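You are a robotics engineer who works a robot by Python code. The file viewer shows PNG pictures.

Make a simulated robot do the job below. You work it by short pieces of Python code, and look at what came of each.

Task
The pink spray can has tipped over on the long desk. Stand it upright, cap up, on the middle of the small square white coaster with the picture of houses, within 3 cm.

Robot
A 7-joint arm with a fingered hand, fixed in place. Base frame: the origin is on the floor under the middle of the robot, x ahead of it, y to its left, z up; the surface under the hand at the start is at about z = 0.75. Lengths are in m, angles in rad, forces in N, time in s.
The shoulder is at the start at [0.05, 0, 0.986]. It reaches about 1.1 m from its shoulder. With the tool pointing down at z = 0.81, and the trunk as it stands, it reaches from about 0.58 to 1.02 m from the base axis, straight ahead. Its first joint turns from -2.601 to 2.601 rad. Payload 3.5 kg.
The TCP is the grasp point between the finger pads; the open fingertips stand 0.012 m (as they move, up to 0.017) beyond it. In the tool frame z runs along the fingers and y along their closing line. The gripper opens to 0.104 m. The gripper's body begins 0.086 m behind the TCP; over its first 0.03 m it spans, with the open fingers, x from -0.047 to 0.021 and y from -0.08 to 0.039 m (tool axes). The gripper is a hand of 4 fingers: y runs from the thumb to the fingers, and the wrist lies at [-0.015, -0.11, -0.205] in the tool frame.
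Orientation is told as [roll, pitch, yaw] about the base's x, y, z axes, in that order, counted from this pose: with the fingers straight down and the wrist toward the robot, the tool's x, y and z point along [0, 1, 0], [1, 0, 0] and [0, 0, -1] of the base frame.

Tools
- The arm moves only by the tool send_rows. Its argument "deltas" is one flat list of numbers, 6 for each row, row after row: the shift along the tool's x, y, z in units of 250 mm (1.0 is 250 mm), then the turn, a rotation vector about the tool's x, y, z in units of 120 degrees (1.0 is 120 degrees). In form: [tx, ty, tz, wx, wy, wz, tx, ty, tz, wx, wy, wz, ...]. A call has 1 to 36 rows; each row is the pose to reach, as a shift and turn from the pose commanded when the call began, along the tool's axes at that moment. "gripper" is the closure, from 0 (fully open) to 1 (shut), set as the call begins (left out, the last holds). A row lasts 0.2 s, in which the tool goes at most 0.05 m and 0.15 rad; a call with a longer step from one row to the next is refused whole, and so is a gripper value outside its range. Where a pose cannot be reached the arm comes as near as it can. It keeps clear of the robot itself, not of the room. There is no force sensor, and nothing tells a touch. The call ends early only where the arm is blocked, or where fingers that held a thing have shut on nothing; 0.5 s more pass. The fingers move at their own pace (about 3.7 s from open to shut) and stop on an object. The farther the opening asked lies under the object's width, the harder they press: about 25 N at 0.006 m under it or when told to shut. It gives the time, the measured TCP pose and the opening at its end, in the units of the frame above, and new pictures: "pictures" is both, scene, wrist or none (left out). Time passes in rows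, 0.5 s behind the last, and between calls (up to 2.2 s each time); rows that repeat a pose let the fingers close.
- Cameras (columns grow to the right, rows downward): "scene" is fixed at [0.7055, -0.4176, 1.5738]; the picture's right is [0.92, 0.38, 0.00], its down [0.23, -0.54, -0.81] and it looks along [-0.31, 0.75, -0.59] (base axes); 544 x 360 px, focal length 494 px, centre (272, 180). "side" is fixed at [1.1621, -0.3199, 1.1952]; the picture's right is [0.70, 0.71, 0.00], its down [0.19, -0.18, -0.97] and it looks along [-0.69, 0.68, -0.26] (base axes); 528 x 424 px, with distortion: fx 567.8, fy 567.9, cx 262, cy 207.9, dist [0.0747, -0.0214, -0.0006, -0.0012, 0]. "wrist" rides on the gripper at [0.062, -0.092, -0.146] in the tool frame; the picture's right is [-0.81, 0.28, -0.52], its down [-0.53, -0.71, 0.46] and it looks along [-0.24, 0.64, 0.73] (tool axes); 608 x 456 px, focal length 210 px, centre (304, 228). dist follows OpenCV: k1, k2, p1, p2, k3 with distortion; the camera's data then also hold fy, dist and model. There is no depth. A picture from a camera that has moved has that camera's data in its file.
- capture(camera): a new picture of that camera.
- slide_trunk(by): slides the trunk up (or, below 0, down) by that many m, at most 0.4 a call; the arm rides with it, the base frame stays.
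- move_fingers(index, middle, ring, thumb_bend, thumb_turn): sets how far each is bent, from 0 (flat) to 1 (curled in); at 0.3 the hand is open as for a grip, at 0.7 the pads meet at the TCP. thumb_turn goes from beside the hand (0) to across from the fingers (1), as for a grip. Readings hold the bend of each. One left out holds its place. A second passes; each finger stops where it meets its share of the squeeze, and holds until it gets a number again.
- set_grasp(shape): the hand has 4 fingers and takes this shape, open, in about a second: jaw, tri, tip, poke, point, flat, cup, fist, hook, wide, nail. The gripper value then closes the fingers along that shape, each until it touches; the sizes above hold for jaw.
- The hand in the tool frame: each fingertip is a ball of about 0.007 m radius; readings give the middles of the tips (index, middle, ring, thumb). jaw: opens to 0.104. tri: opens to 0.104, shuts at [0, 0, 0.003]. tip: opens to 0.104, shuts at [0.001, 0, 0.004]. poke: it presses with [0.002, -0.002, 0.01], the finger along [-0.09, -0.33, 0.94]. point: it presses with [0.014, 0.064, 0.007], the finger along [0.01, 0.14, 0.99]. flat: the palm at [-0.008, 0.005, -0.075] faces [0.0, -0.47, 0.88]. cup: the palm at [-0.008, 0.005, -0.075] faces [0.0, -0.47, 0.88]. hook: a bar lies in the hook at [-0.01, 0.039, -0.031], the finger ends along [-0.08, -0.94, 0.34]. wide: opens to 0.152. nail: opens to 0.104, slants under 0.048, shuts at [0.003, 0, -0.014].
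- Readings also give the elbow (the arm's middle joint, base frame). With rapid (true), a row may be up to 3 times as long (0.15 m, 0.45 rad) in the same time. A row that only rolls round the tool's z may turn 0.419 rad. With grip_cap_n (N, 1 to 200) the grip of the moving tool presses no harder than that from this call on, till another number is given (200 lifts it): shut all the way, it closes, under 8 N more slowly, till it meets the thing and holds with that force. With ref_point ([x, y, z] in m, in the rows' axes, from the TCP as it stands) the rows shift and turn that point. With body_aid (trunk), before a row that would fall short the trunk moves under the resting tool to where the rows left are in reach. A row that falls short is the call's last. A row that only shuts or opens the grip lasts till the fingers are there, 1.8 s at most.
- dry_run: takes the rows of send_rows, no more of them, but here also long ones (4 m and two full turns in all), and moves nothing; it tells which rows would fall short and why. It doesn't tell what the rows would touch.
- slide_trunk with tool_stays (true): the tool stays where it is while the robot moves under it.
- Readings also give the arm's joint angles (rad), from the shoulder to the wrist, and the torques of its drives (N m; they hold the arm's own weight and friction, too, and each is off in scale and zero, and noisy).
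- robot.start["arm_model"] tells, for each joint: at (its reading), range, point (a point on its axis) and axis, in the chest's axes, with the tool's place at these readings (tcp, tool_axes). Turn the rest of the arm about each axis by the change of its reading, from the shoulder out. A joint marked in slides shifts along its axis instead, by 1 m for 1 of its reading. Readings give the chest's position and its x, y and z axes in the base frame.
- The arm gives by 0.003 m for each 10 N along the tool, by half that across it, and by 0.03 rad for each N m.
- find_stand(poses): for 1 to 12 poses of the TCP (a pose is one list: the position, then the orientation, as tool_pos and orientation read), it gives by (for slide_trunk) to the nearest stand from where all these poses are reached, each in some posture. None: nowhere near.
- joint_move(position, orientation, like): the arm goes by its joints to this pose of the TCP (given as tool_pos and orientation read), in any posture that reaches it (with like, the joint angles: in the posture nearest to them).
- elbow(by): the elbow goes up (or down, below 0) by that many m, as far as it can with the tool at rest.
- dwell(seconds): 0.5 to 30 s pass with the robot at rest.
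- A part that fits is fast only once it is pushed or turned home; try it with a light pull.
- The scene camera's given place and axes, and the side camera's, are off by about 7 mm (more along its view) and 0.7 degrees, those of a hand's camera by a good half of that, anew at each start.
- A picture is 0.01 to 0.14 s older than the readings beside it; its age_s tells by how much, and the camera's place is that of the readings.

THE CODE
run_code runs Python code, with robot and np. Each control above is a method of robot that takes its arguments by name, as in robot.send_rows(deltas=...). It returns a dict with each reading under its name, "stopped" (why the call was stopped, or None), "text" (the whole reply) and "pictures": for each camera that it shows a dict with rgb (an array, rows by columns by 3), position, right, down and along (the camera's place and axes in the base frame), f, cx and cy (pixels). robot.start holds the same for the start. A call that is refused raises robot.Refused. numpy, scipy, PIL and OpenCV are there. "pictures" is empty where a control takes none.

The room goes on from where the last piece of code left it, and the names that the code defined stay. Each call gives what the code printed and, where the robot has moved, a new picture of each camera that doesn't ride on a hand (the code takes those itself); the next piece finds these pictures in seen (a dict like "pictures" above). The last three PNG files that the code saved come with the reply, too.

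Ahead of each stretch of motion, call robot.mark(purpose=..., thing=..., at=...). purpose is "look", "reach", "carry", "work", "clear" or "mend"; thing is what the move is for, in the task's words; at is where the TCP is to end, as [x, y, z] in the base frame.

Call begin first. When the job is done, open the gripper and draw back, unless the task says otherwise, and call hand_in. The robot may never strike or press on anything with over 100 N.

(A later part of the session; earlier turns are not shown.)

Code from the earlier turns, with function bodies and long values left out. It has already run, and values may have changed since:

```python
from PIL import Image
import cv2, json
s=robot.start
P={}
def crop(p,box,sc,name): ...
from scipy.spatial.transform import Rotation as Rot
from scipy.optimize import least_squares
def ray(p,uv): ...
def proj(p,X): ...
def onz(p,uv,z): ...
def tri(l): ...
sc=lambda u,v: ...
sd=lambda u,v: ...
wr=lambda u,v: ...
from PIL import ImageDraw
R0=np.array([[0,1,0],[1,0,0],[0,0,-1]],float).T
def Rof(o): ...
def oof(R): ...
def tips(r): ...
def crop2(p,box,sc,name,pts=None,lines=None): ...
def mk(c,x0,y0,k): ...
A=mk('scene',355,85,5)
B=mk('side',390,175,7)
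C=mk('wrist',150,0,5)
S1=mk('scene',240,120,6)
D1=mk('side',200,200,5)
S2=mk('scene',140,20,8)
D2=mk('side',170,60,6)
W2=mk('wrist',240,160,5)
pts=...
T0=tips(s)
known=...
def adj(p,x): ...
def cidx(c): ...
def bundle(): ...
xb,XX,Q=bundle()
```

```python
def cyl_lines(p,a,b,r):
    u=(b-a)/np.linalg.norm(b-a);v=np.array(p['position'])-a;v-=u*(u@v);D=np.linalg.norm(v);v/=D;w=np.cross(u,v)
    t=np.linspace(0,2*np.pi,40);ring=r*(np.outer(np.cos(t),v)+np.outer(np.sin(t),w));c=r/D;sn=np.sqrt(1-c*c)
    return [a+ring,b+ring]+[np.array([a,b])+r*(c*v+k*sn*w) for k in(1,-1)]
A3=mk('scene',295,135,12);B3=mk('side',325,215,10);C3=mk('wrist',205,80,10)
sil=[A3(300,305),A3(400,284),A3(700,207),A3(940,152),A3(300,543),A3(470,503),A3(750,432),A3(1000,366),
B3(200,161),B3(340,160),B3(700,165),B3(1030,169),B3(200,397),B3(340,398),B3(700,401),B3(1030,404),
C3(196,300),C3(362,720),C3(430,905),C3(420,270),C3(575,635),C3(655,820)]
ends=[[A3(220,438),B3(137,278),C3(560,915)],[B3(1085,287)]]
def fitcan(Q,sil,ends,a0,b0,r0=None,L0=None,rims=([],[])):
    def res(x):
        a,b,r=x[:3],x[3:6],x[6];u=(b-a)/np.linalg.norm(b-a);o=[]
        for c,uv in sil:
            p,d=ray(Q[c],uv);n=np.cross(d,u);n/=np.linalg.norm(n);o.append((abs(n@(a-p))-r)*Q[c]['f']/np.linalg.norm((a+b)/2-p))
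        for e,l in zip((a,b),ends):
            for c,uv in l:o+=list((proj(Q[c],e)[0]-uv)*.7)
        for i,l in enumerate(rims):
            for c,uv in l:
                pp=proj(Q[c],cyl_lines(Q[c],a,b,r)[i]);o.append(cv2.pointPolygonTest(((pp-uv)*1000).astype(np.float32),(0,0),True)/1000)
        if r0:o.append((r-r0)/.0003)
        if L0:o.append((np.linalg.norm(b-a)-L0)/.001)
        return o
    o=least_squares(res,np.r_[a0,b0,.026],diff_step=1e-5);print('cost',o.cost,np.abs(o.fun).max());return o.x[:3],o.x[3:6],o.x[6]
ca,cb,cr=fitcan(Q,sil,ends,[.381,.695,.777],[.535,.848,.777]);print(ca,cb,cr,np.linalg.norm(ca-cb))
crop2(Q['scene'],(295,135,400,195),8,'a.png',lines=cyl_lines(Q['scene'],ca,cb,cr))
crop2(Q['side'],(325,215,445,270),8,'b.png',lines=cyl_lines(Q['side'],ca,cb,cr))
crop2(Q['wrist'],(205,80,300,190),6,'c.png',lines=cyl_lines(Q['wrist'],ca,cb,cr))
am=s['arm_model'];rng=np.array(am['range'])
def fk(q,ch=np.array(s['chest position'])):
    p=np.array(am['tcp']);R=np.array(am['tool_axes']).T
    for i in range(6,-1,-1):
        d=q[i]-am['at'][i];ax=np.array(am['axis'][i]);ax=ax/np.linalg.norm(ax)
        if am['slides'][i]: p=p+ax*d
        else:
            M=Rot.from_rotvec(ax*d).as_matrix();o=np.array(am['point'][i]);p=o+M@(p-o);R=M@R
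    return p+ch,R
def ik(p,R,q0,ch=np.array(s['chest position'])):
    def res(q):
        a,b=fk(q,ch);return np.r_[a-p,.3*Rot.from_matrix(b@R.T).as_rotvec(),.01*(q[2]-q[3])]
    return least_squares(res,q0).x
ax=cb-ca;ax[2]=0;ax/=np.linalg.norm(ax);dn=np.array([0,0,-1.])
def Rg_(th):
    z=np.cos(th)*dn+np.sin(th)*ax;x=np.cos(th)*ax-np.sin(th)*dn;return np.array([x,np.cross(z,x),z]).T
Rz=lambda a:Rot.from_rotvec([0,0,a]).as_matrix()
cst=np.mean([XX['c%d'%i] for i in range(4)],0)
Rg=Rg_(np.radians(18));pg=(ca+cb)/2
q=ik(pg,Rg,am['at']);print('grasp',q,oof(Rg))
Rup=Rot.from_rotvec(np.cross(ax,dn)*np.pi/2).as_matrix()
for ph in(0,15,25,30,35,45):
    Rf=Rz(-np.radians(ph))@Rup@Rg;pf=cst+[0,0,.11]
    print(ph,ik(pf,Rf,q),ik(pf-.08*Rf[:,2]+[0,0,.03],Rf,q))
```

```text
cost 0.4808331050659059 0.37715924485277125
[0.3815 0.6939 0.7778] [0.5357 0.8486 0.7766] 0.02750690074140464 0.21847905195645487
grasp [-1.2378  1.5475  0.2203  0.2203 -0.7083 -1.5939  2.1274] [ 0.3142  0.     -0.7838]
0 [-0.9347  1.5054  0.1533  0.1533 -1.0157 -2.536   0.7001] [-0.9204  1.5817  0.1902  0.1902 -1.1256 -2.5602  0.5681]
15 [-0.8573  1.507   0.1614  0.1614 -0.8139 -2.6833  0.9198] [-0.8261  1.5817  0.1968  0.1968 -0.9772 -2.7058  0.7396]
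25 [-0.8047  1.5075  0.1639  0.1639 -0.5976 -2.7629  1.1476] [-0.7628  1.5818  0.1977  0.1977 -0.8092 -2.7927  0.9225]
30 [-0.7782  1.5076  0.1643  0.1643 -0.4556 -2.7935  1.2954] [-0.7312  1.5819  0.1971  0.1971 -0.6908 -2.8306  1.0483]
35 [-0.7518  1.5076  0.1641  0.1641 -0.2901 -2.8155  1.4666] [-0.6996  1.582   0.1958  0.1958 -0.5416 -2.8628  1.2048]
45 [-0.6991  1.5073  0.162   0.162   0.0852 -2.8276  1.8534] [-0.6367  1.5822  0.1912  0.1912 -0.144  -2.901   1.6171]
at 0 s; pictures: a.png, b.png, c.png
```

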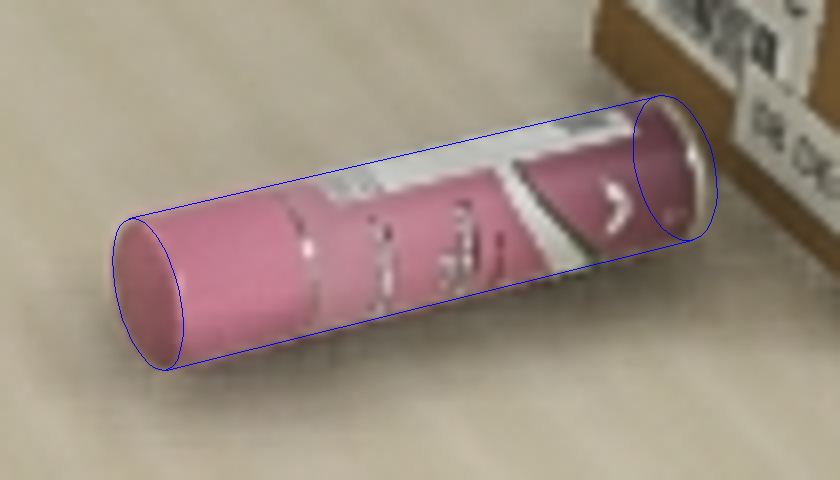

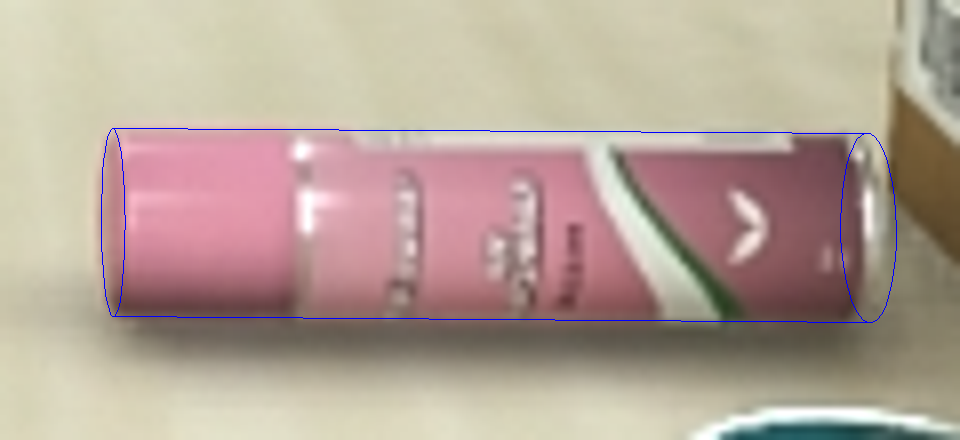

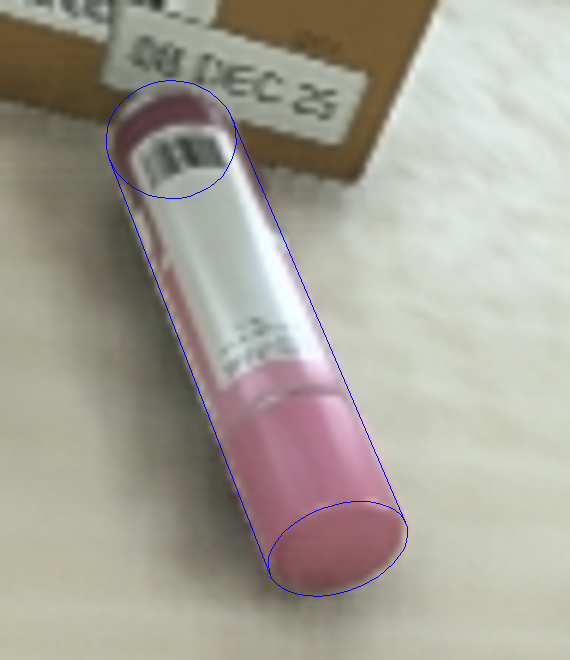

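```python
for ph in(60,70,80,90,100,110):
    Rf=Rz(np.radians(ph))@Rup@Rg;pf=cst+[0,0,.11]
    print(ph,ik(pf,Rf,q),ik(pf-.08*Rf[:,2]+[0,0,.03],Rf,q))
print(rng.T)
cmd_p=np.array(s['tool_pos']);cmd_R=Rof(s['orientation'])
def rows(poses):
    o=[]
    for p,R in poses: o+=list(cmd_R.T@(p-cmd_p)/.25)+list(Rot.from_matrix(cmd_R.T@R).as_rotvec()/np.radians(120))
    return [float(v) for v in o]
def slerp(Ra,Rb,t): return Ra@Rot.from_rotvec(t*Rot.from_matrix(Ra.T@Rb).as_rotvec()).as_matrix()
def bez(ps,t):
    ps=[np.array(p,float) for p in ps]
    while len(ps)>1: ps=[(1-t)*a+t*b for a,b in zip(ps,ps[1:])]
    return ps[0]
sm=lambda t:(lambda t:t*t*(3-2*t))(np.clip(t,0,1))
def steps(poses):
    l=[(cmd_p,cmd_R)]+poses
    return max(np.linalg.norm(a[0]-b[0]) for a,b in zip(l,l[1:])),max(Rot.from_matrix(a[1].T@b[1]).magnitude() for a,b in zip(l,l[1:]))
def go(poses,**k):
    global cmd_p,cmd_R
    r=robot.send_rows(deltas=rows(poses),**k);cmd_p,cmd_R=poses[-1];print(r['text'])
    print('err',np.array(r['tool_pos'])-cmd_p,Rot.from_matrix(Rof(r['orientation'])@cmd_R.T).as_rotvec());return r
pg=(ca+cb)/2+.012*ax;pg[2]=.776
pre=pg-.085*Rg[:,2]
N=16
path=[(bez([cmd_p,pre-.11*Rg[:,2],pre],sm(i/N)),slerp(cmd_R,Rg,sm(i/N))) for i in range(1,N+1)]
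print(steps(path),pre,pg)
qq=am['at']
for p,R in path[::3]: qq=ik(p,R,qq);print(p,qq)
print(robot.dry_run(deltas=rows(path+[(pg,Rg)]))['text'])
```

```text
60 [-1.1861  1.4866  0.0758  0.0758 -1.296  -1.7938  0.3395] [-1.2614  1.5843  0.106   0.106  -1.3141 -1.8921  0.2623]
70 [-1.209   1.4807  0.0576  0.0576 -1.3142 -1.6465  0.3049] [-1.3052  1.5853  0.0845  0.0845 -1.3211 -1.7659  0.2272]
80 [-1.2217  1.4736  0.0388  0.0388 -1.3292 -1.4887  0.2718] [-1.3416  1.5866  0.0613  0.0613 -1.3234 -1.6324  0.1914]
90 [-1.2214  1.4652  0.0197  0.0197 -1.3412 -1.3176  0.2387] [-1.3677  1.5883  0.037   0.037  -1.3204 -1.489   0.153 ]
100 [-1.2043  1.4554  0.0009  0.0009 -1.3502 -1.1298  0.2034] [-1.3797  1.5905  0.012   0.012  -1.3101 -1.3323  0.1091]
110 [-1.1661  1.4444 -0.0167 -0.0167 -1.3543 -0.9213  0.1622] [-1.3713  1.5933 -0.0131 -0.0131 -1.2885 -1.157   0.0543]
[[-2.5656  0.6632  0.      0.     -2.8623 -2.0071 -3.002 ]
 [ 2.5656  2.4085  0.2444  0.2444  2.8623  2.0071  3.002 ]]
(np.float64(0.045476279427590555), 0.07843891843510738) [0.4485 0.7612 0.8568] [0.4671 0.7798 0.776 ]
[0.1018 0.6079 0.9719] [-1.6722  1.8781  0.1132  0.1132 -0.6827 -1.8806  1.4671]
[0.1901 0.6436 0.9666] [-1.5347  1.8497  0.1297  0.1297 -0.6878 -1.8066  1.4903]
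[0.3123 0.6945 0.9479] [-1.3745  1.7919  0.162   0.162  -0.6967 -1.7194  1.6004]
[0.4027 0.7351 0.9136] [-1.2806  1.7247  0.193   0.193  -0.7082 -1.6752  1.7916]
[0.4415 0.7558 0.8753] [-1.2491  1.6679  0.2102  0.2102 -0.7128 -1.6687  1.9835]
[0.4485 0.7612 0.8568] [-1.2455  1.6432  0.2149  0.2149 -0.712  -1.6715  2.0707]
every row is in reach
fingertips at the last pose, as now bent (base frame): [[0.515, 0.743, 0.775], [0.504, 0.731, 0.768], [0.492, 0.719, 0.767], [0.427, 0.822, 0.774]]
at 0 s; pictures: scene, side
```

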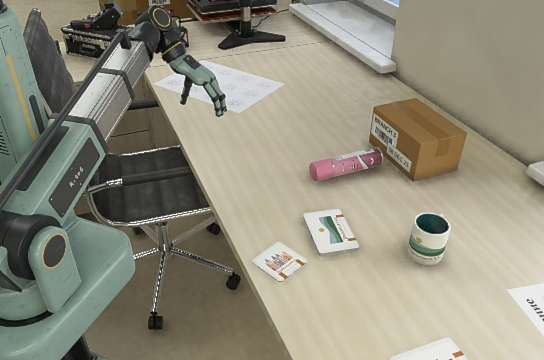

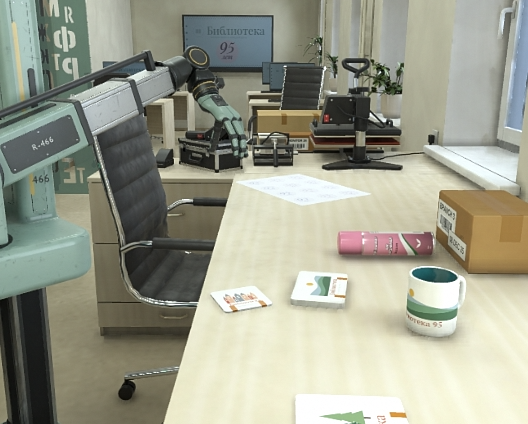

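```python
pg=(ca+cb)/2+.006*ax;pg[2]=.776
pre=pg-.075*Rg[:,2]
path=[(bez([cmd_p,pre-.11*Rg[:,2],pre],sm(i/N)),slerp(cmd_R,Rg,sm(i/N))) for i in range(1,N+1)]
print(steps(path))
robot.mark(purpose='reach',thing='pink spray can',at=[float(v) for v in pg])
r1=go(path,gripper=0)
def snap(tag):
    for c in ['scene','side','wrist']:
        P[c+tag]=robot.capture(camera=c)['pictures'][c];Q[c+tag]=adj(P[c+tag],xb[6*cidx(c):6*cidx(c)+6])
snap('1')
crop2(Q['scene1'],(280,90,410,195),8,'a.png',tips(r1))
crop2(Q['side1'],(315,160,455,270),8,'b.png',tips(r1))
crop2(Q['wrist1'],(0,0,608,456),2,'c.png',tips(r1),cyl_lines(Q['wrist1'],ca,cb,cr))
```

```text
(np.float64(0.04532375900251886), 0.07843891843510738)
time: 4.3
tool_pos: [0.448, 0.7592, 0.8456]
orientation: [0.314, -0.001, -0.784]
gripper_width: 0.1037
shape: jaw
bend: [0.3, 0.3, 0.3, 0.3, 0.97]
fingertips: [[0.0061, 0.0583, 0.0028], [-0.0111, 0.0586, 0.0043], [-0.0273, 0.0593, 0.0001], [-0.0006, -0.0595, 0.002]]
joint angles: [-1.243, 1.634, 0.23, 0.195, -0.709, -1.662, 2.077]
joint torques: [0.37, 23.23, 1.87, 1.42, -0.6, 0.37, -0.12]
elbow: [0.2784, 0.6853, 1.0334]
joints allow a turn about the tool's z of: [0.349, -4.014]
trunk travel left (down, up): [-0.471, 0.239]
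chest position: [0.0002, 0.0016, 0.9862]
chest axes: [[1.0, 0.0, 0.0007], [0.0, 1.0, -0.0016], [-0.0007, 0.0016, 1.0]]
err [ 0.0015  0.0001 -0.0017] [-0.0008 -0.0006 -0.0002]
at 4 s; pictures: scene, side, a.png, b.png, c.png
```

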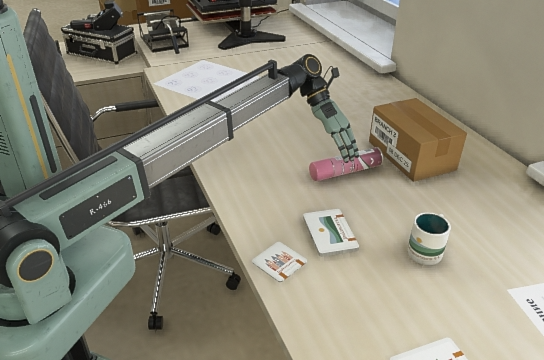

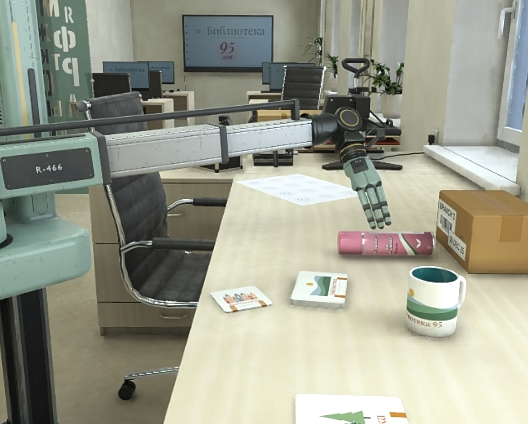

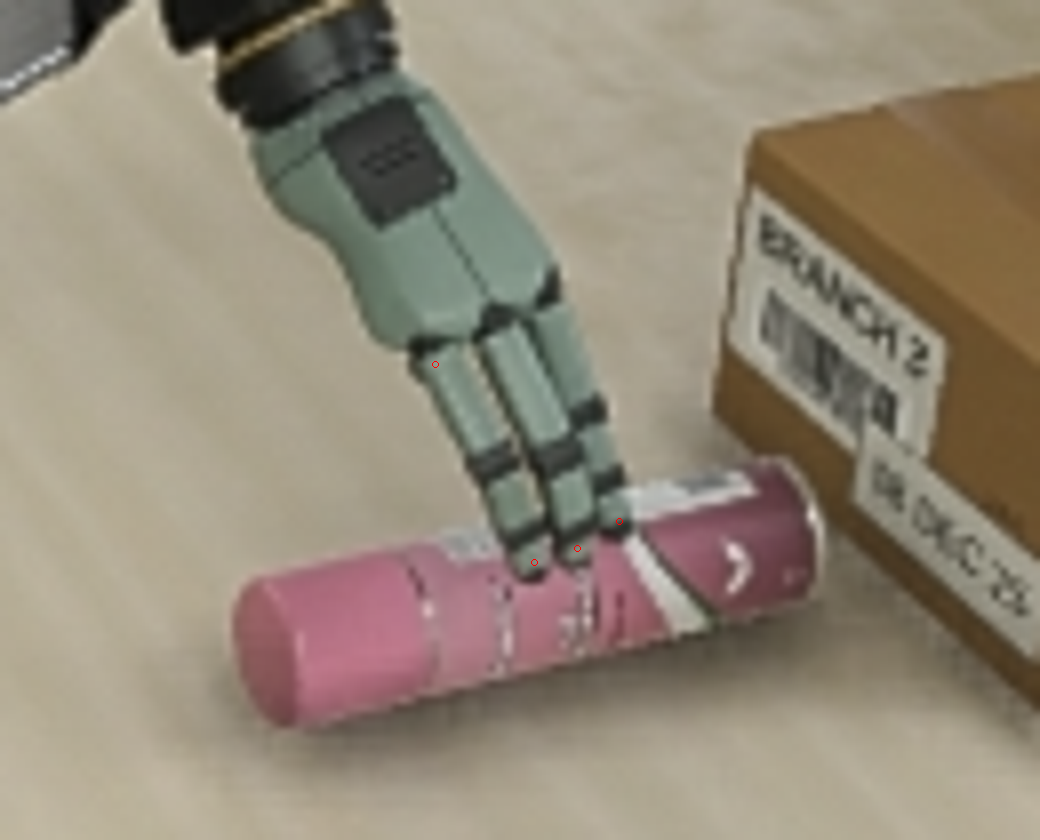

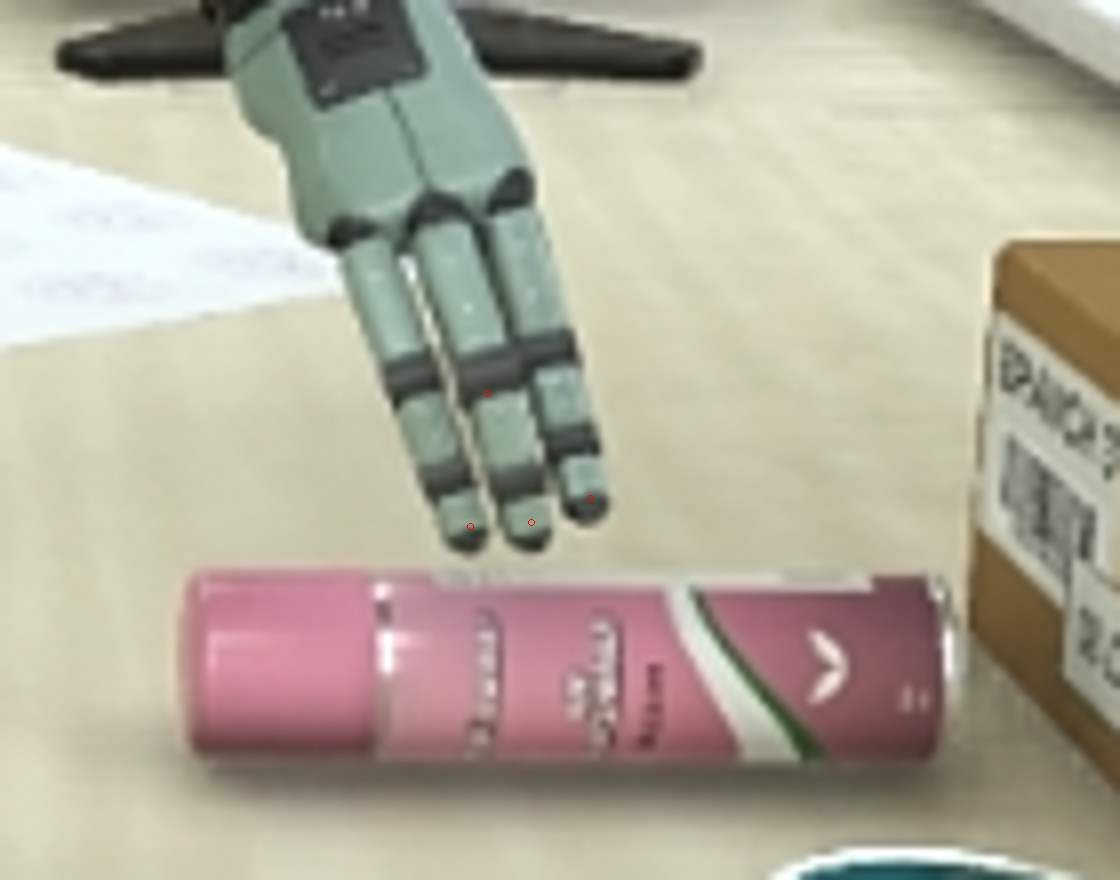

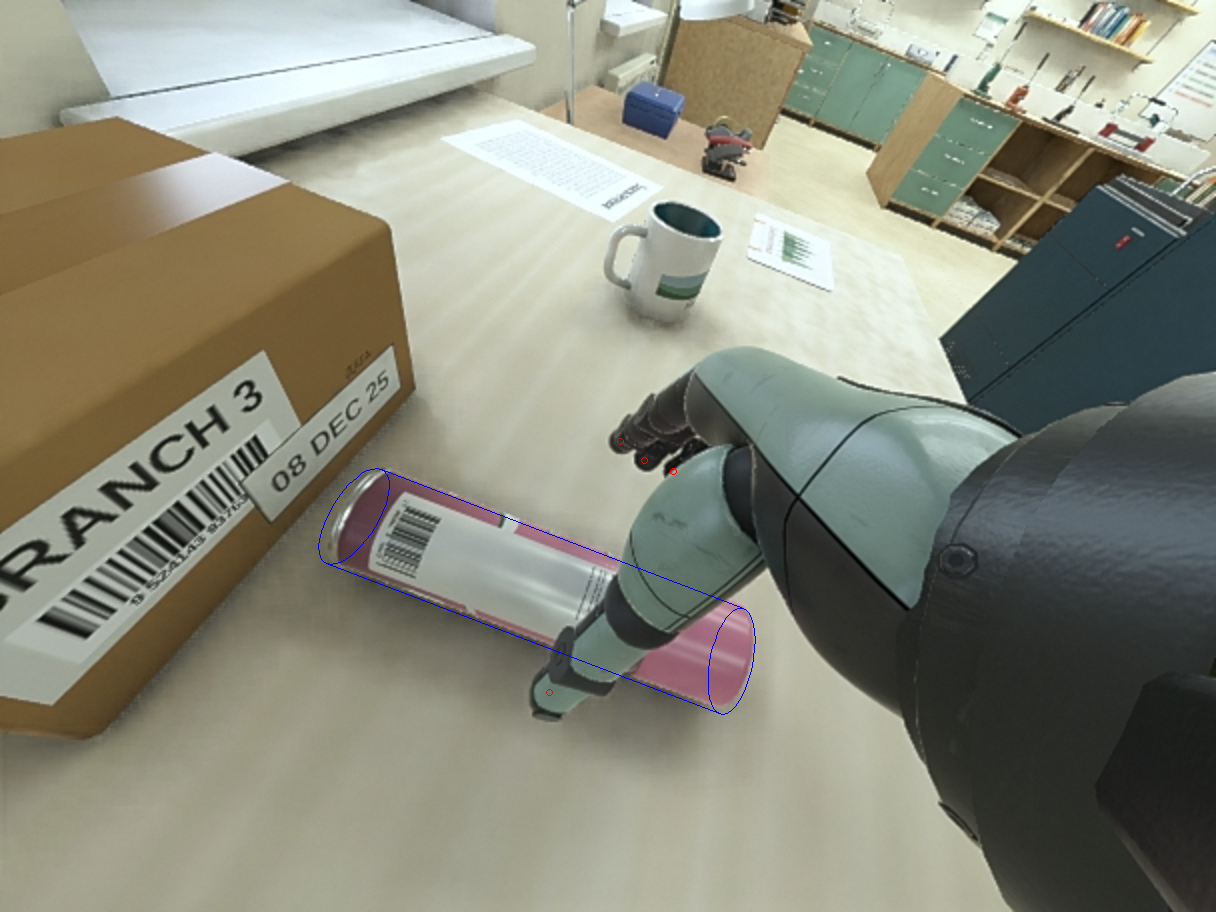

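```python
pgc=pg+np.array([-.001,0,.0012])
p0=cmd_p.copy()
r2=go([(p0+(pgc-p0)*sm(i/5),Rg) for i in range(1,6)],gripper=.2)
r2=go([(pgc,Rg)],gripper=1)
snap('2')
crop2(Q['scene2'],(280,90,410,195),8,'a.png',tips(r2))
crop2(Q['side2'],(315,160,455,270),8,'b.png',tips(r2))
crop2(Q['wrist2'],(100,130,450,400),3,'c.png',tips(r2),cyl_lines(Q['wrist2'],ca,cb,cr))
```

```text
time: 5.9
tool_pos: [0.4635, 0.7751, 0.7787]
orientation: [0.314, -0.001, -0.784]
gripper_width: 0.0816
shape: jaw
bend: [0.38, 0.38, 0.38, 0.39, 0.98]
fingertips: [[0.0062, 0.0491, 0.0039], [-0.011, 0.0479, 0.0038], [-0.0266, 0.0499, -0.0003], [0.0002, -0.0484, 0.0027]]
joint angles: [-1.232, 1.552, 0.237, 0.208, -0.707, -1.593, 2.121]
joint torques: [-0.35, 23.45, -1.94, -1.12, -0.69, 0.32, -0.08]
elbow: [0.3002, 0.7033, 0.9714]
joints allow a turn about the tool's z of: [0.175, -3.665]
trunk travel left (down, up): [-0.471, 0.239]
chest position: [0.0002, 0.0017, 0.9862]
chest axes: [[1.0, 0.0, 0.0007], [0.0, 1.0, -0.0016], [-0.0007, 0.0016, 1.0]]
err [ 0.0017 -0.0004  0.0015] [-0.0008 -0.0006 -0.0002]
time: 8.1
tool_pos: [0.4647, 0.7756, 0.7779]
orientation: [0.315, -0.002, -0.785]
gripper_width: 0.0465
shape: jaw
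bend: [0.5, 0.51, 0.51, 0.55, 1.0]
fingertips: [[0.0057, 0.0324, 0.0038], [-0.0107, 0.0319, 0.0029], [-0.0281, 0.0311, 0.0001], [0.0011, -0.0322, 0.0022]]
joint angles: [-1.232, 1.552, 0.237, 0.208, -0.707, -1.592, 2.121]
joint torques: [0.32, 24.68, -2.18, -1.24, -0.78, 0.26, -0.04]
elbow: [0.2986, 0.702, 0.9753]
joints allow a turn about the tool's z of: [0.175, -3.665]
trunk travel left (down, up): [-0.471, 0.239]
chest position: [-0.0008, 0.0028, 0.9858]
chest axes: [[1.0, 0.0, 0.0006], [0.0, 1.0, -0.0017], [-0.0006, 0.0017, 1.0]]
err [0.0029 0.0001 0.0007] [-0.0008 -0.002  -0.0012]
at 8 s; pictures: scene, side, a.png, b.png, c.png
```

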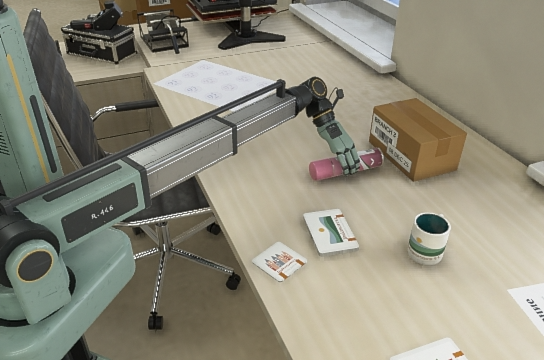

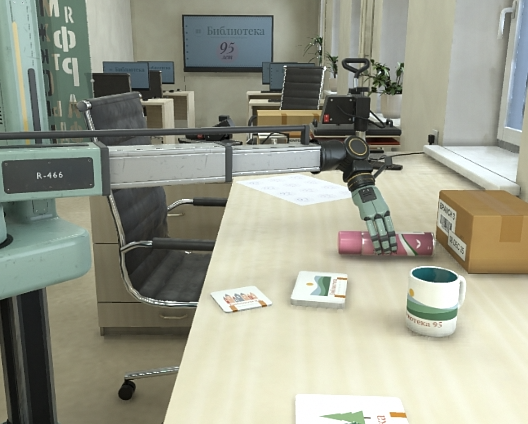

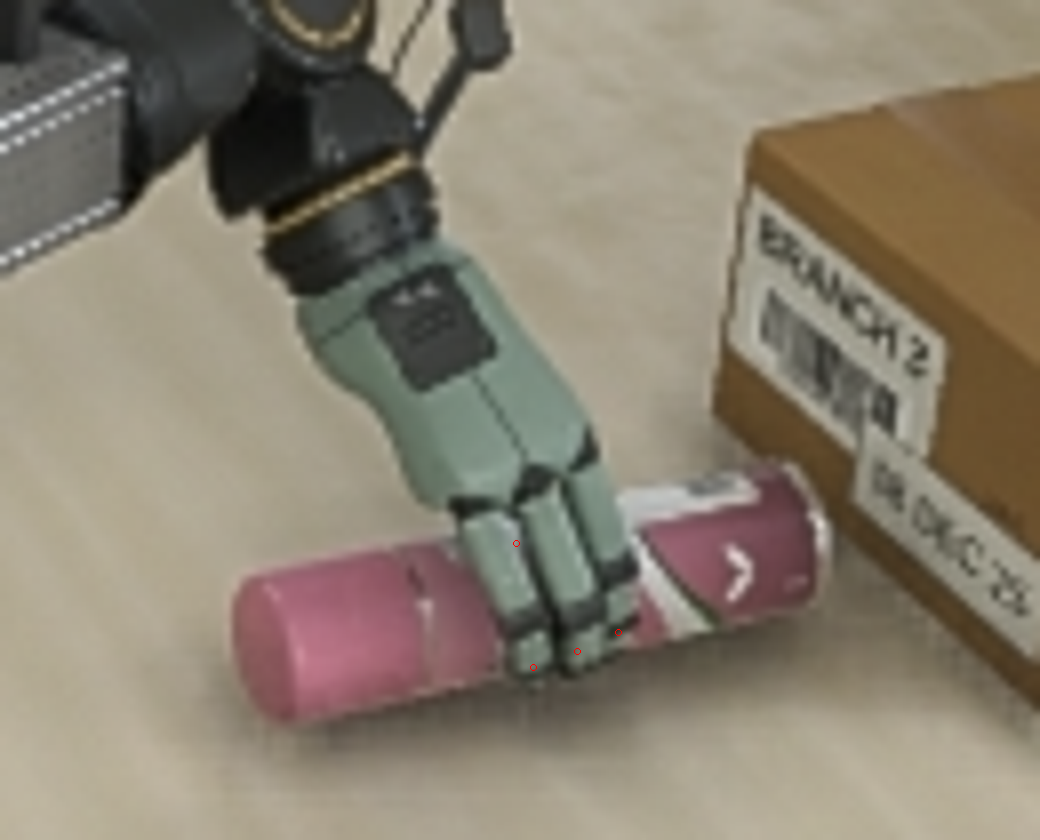

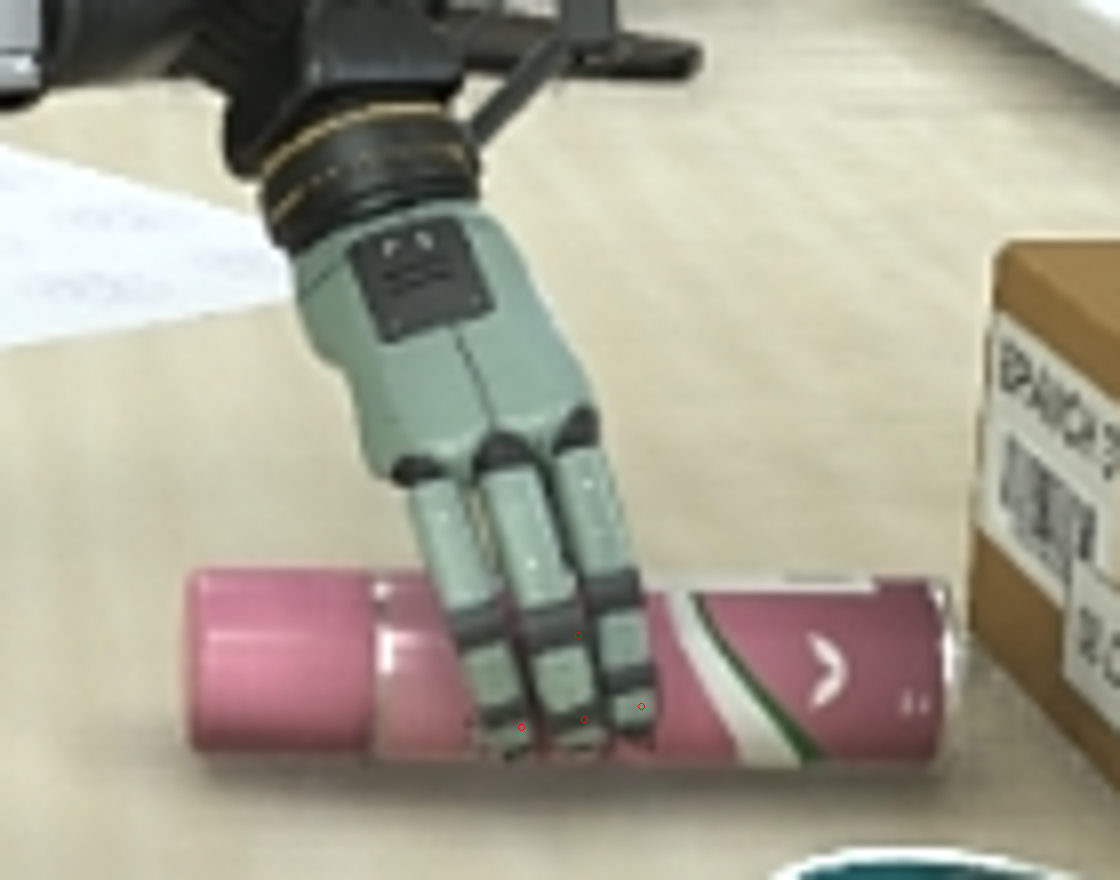

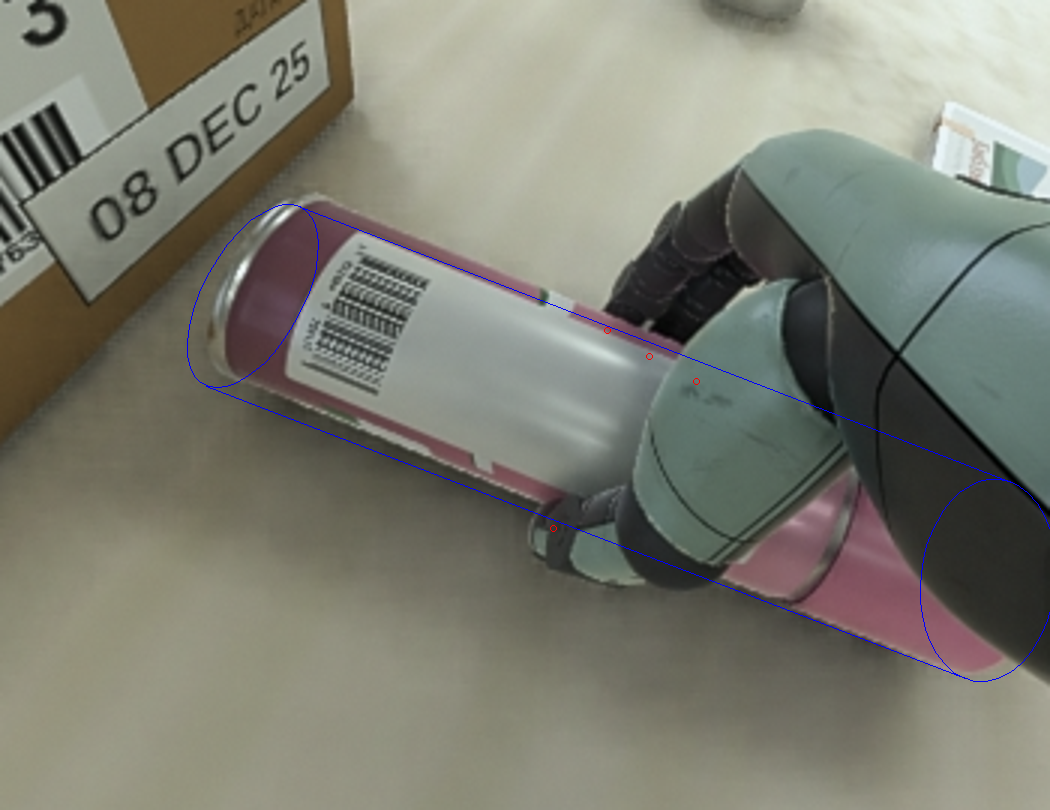

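```python
robot.mark(purpose='carry',thing='pink spray can',at=[float(cst[0]),float(cst[1]),.855])
p0=cmd_p.copy();pl=p0+np.array([0,0,.08])-.025*ax
r3=go([(bez([p0,p0+[0,0,.04],pl],sm(i/5)),Rg) for i in range(1,6)])
snap('3')
crop2(Q['side3'],(305,130,455,270),7,'b.png',tips(r3))
crop2(Q['wrist3'],(100,130,450,400),3,'c.png',tips(r3))
```

```text
time: 9.5
tool_pos: [0.4464, 0.7568, 0.8575]
orientation: [0.313, -0.004, -0.784]
gripper_width: 0.0459
shape: jaw
bend: [0.5, 0.51, 0.51, 0.55, 1.0]
fingertips: [[0.0057, 0.0324, 0.0038], [-0.0107, 0.0319, 0.0029], [-0.0281, 0.0311, 0.0001], [0.0011, -0.0322, 0.0022]]
joint angles: [-1.244, 1.648, 0.227, 0.197, -0.71, -1.674, 2.068]
joint torques: [-0.14, 25.59, 2.4, 2.19, -1.06, 0.41, 0.02]
elbow: [0.2817, 0.6794, 1.0442]
joints allow a turn about the tool's z of: [0.524, -4.014]
trunk travel left (down, up): [-0.471, 0.239]
chest position: [-0.0007, 0.0029, 0.9858]
chest axes: [[1.0, 0.0, 0.0005], [0.0, 1.0, -0.0018], [-0.0005, 0.0018, 1.0]]
err [ 0.0022 -0.001   0.0003] [-0.0036 -0.002  -0.0002]
at 10 s; pictures: scene, side, b.png, c.png
```

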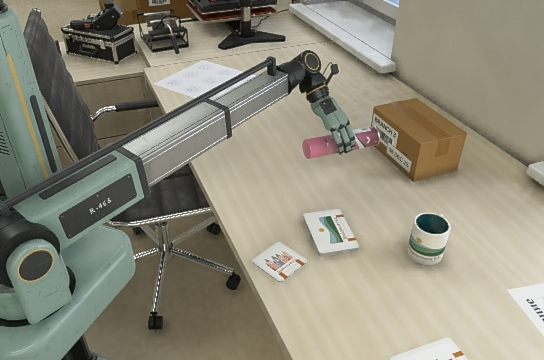

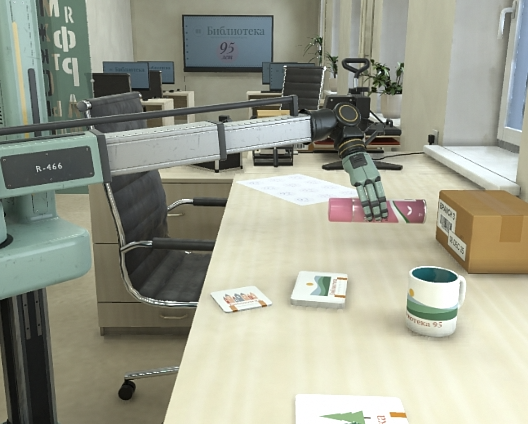

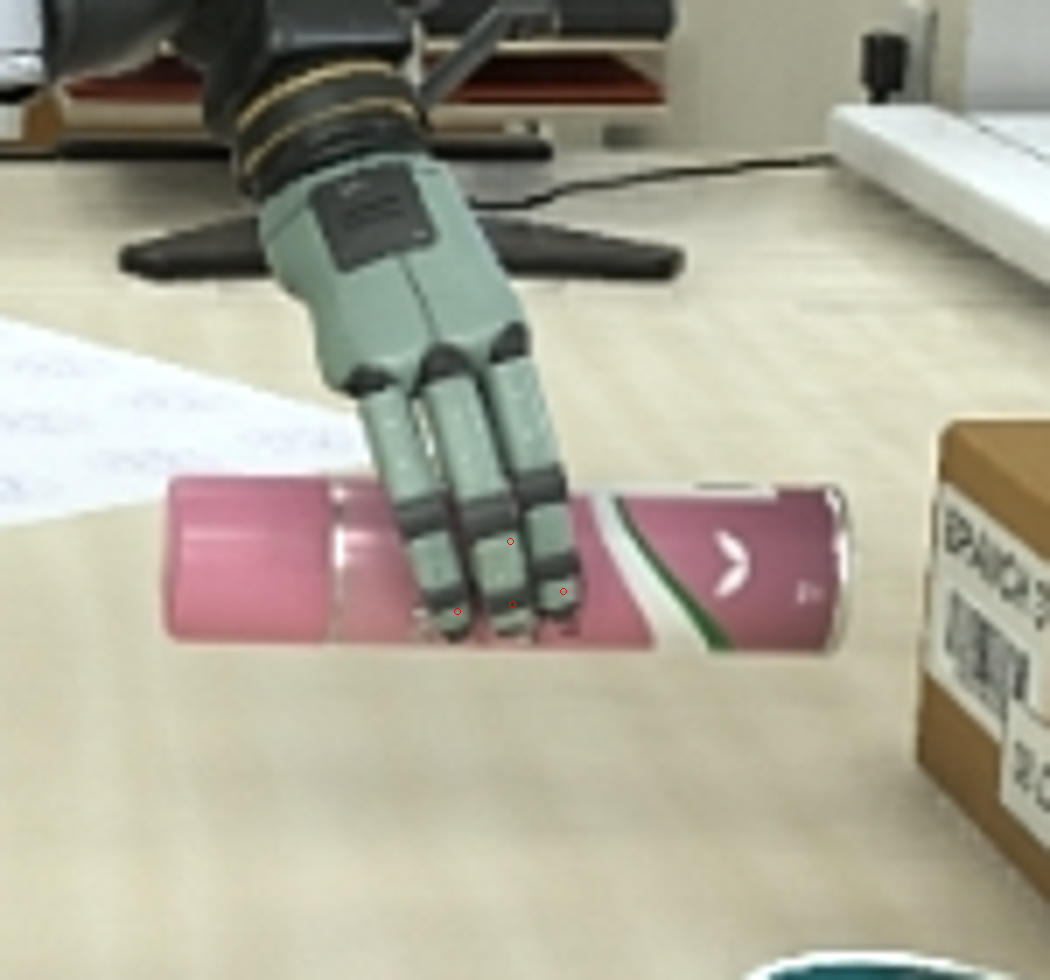

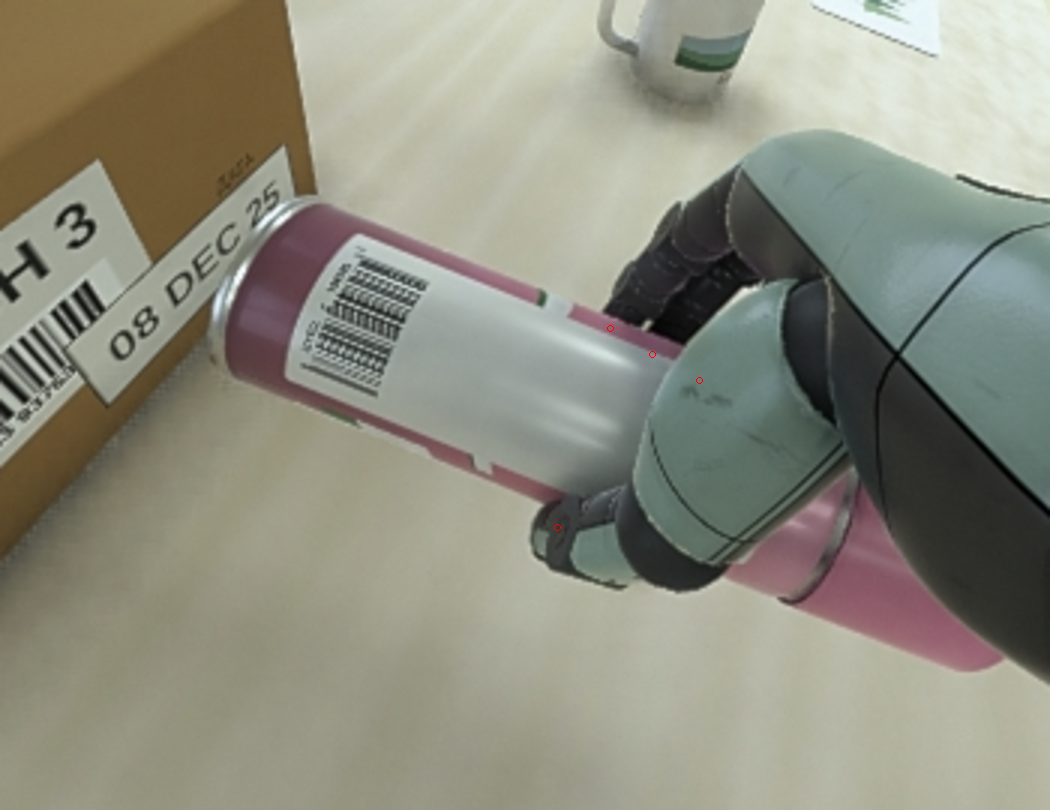

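```python
D=mk('side3',305,130,7);W=mk('wrist3',100,130,3)
sil3=[D(200,476),D(320,477),D(620,482),D(800,486),D(200,641),D(320,643),D(620,649),D(800,653),
W(340,208),W(480,264),W(660,336),W(250,383),W(500,485),W(760,590),W(940,664)]
a3,b3,r3_=fitcan(Q,sil3,[[D(171,558)],[]],ca+pl-pgc,cb+pl-pgc,r0=.0275,rims=([],[D(853,570),W(210,320),W(226,265),W(260,217)]))
print(a3,b3,r3_,np.linalg.norm(a3-b3))
Rm=Rof(r3['orientation']);pm=np.array(r3['tool_pos']);at_,bt_=Rm.T@(a3-pm),Rm.T@(b3-pm);ut=(bt_-at_)/np.linalg.norm(bt_-at_);print(at_,bt_,ut)
def align(u,v):
    c=np.cross(u,v);n=np.linalg.norm(c);return Rot.from_rotvec(c/n*np.arctan2(n,u@v)).as_matrix()
Rf=Rz(np.radians(72))@Rup@Rg;Rf=align(Rf@ut,dn)@Rf
pf=cst-Rf@bt_;ph=pf+[0,0,.025];print(pf,oof(Rf))
N=24;p0=cmd_p.copy()
path=[(bez([p0,p0+[-.01,-.06,.09],ph+[0,0,.07],ph],sm(i/N)),slerp(cmd_R,Rf,sm(i/(N-3)))) for i in range(1,N+1)]
print(steps(path));qq=r3['joint angles']
for p,R in path[1::2]:
    qq=ik(p,R,qq);print('base',p+R@bt_,'cam',p+R@[.062,-.092,-.146],qq)
print(robot.dry_run(deltas=rows(path+[(pf,Rf)]))['text'])
```

```text
cost 0.7556110114517702 0.685458405832184
[0.3642 0.6761 0.8582] [0.5197 0.8253 0.8555] 0.027436746807492033 0.21551780273068066
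[-0.1094 -0.0012 -0.0361] [0.0948 0.0035 0.0328] [0.9473 0.0222 0.3196]
[0.4118 0.3543 0.8534] [-1.2454  0.0222  0.4729]
(np.float64(0.03528275627954956), 0.13754351059741027)
base [0.5151 0.8241 0.8572] cam [0.3873 0.8338 1.0176] [-1.2493  1.6502  0.2132  0.2132 -0.7223 -1.6937  2.022 ]
base [0.5081 0.8139 0.861 ] cam [0.3824 0.833  1.0223] [-1.2494  1.6648  0.2129  0.2129 -0.7543 -1.7412  1.8823]
base [0.4967 0.7879 0.8638] cam [0.3728 0.8212 1.0242] [-1.2485  1.6816  0.2081  0.2081 -0.8115 -1.7982  1.6727]
base [0.4815 0.7403 0.8629] cam [0.3579 0.7906 1.0189] [-1.246   1.6943  0.1952  0.1952 -0.8935 -1.844   1.4133]
base [0.4643 0.6715 0.8573] cam [0.3383 0.7391 1.0047] [-1.2416  1.6983  0.1734  0.1734 -0.9917 -1.8616  1.1287]
base [0.4474 0.5892 0.8476] cam [0.3162 0.6713 0.9825] [-1.2354  1.6901  0.1445  0.1445 -1.0903 -1.8441  0.8486]
base [0.4331 0.506  0.8349] cam [0.2949 0.5981 0.9557] [-1.228   1.6676  0.1133  0.1133 -1.1741 -1.7968  0.6022]
base [0.4227 0.4352 0.8207] cam [0.2772 0.5325 0.928 ] [-1.221   1.6316  0.0856  0.0856 -1.2357 -1.7349  0.4113]
base [0.4166 0.3859 0.806 ] cam [0.2649 0.4848 0.9029] [-1.2162  1.5881  0.0659  0.0659 -1.2754 -1.6772  0.2874]
base [0.4138 0.3607 0.7925] cam [0.2586 0.4596 0.8835] [-1.2138  1.5491  0.0559  0.0559 -1.2953 -1.6397  0.2344]
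base [0.4133 0.3547 0.7821] cam [0.2577 0.4535 0.8724] [-1.2119  1.5266  0.0534  0.0534 -1.297  -1.6284  0.2435]
base [0.4133 0.3543 0.7781] cam [0.2576 0.4531 0.8684] [-1.2116  1.5186  0.0533  0.0533 -1.2966 -1.626   0.2512]
every row is in reach
fingertips at the last pose, as now bent (base frame): [[0.444, 0.367, 0.846], [0.446, 0.362, 0.861], [0.447, 0.361, 0.878], [0.387, 0.337, 0.851]]
at 10 s; pictures: scene, side
```

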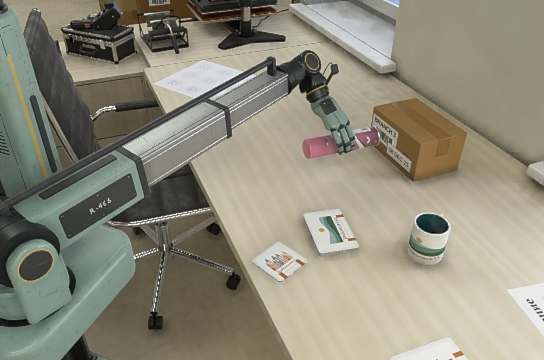

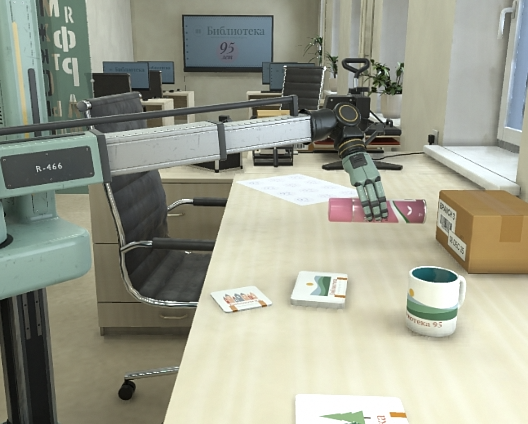

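```python
robot.mark(purpose='carry',thing='pink spray can',at=[float(v) for v in pf])
r4=go(path)
snap('4')
def held(r):
    Rm=Rof(r['orientation']);pm=np.array(r['tool_pos']);return pm+Rm@at_,pm+Rm@bt_
a4,b4=held(r4);print(a4,b4)
cl=[np.array([XX['c%d'%(i%4)] for i in range(5)])]
crop2(Q['scene4'],(220,150,330,290),8,'a.png',[cst],cyl_lines(Q['scene4'],a4,b4,cr)+cl)
crop2(Q['side4'],(180,160,300,325),7,'b.png',[cst],cyl_lines(Q['side4'],a4,b4,cr)+cl)
crop2(Q['wrist4'],(100,130,450,400),3,'c.png',[cst],cyl_lines(Q['wrist4'],a4,b4,cr)+cl)
```

```text
time: 14.9
tool_pos: [0.4138, 0.3544, 0.8818]
orientation: [-1.228, 0.011, 0.474]
gripper_width: 0.0288
shape: jaw
bend: [0.62, 0.68, 0.64, 0.59, 1.0]
fingertips: [[0.005, 0.0196, 0.0014], [-0.0111, 0.0129, 0.0002], [-0.0266, 0.0176, -0.0018], [-0.0011, -0.0155, 0.0002]]
joint angles: [-1.204, 1.531, 0.065, 0.04, -1.29, -1.614, 0.255]
joint torques: [0.29, 5.79, -3.97, -2.71, 1.74, 0.2, 0.12]
elbow: [0.1958, 0.3802, 0.9703]
joints allow a turn about the tool's z of: [1.047, -1.222]
trunk travel left (down, up): [-0.471, 0.239]
chest position: [-0.0006, 0.002, 0.9859]
chest axes: [[1.0, 0.0, 0.0013], [0.0, 1.0, -0.0008], [-0.0013, 0.0008, 1.0]]
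err [0.002  0.0001 0.0034] [ 0.0206 -0.0021  0.0008]
[0.4151 0.352  0.997 ] [0.4155 0.3564 0.7815]
at 15 s; pictures: scene, side, a.png, b.png, c.png
```

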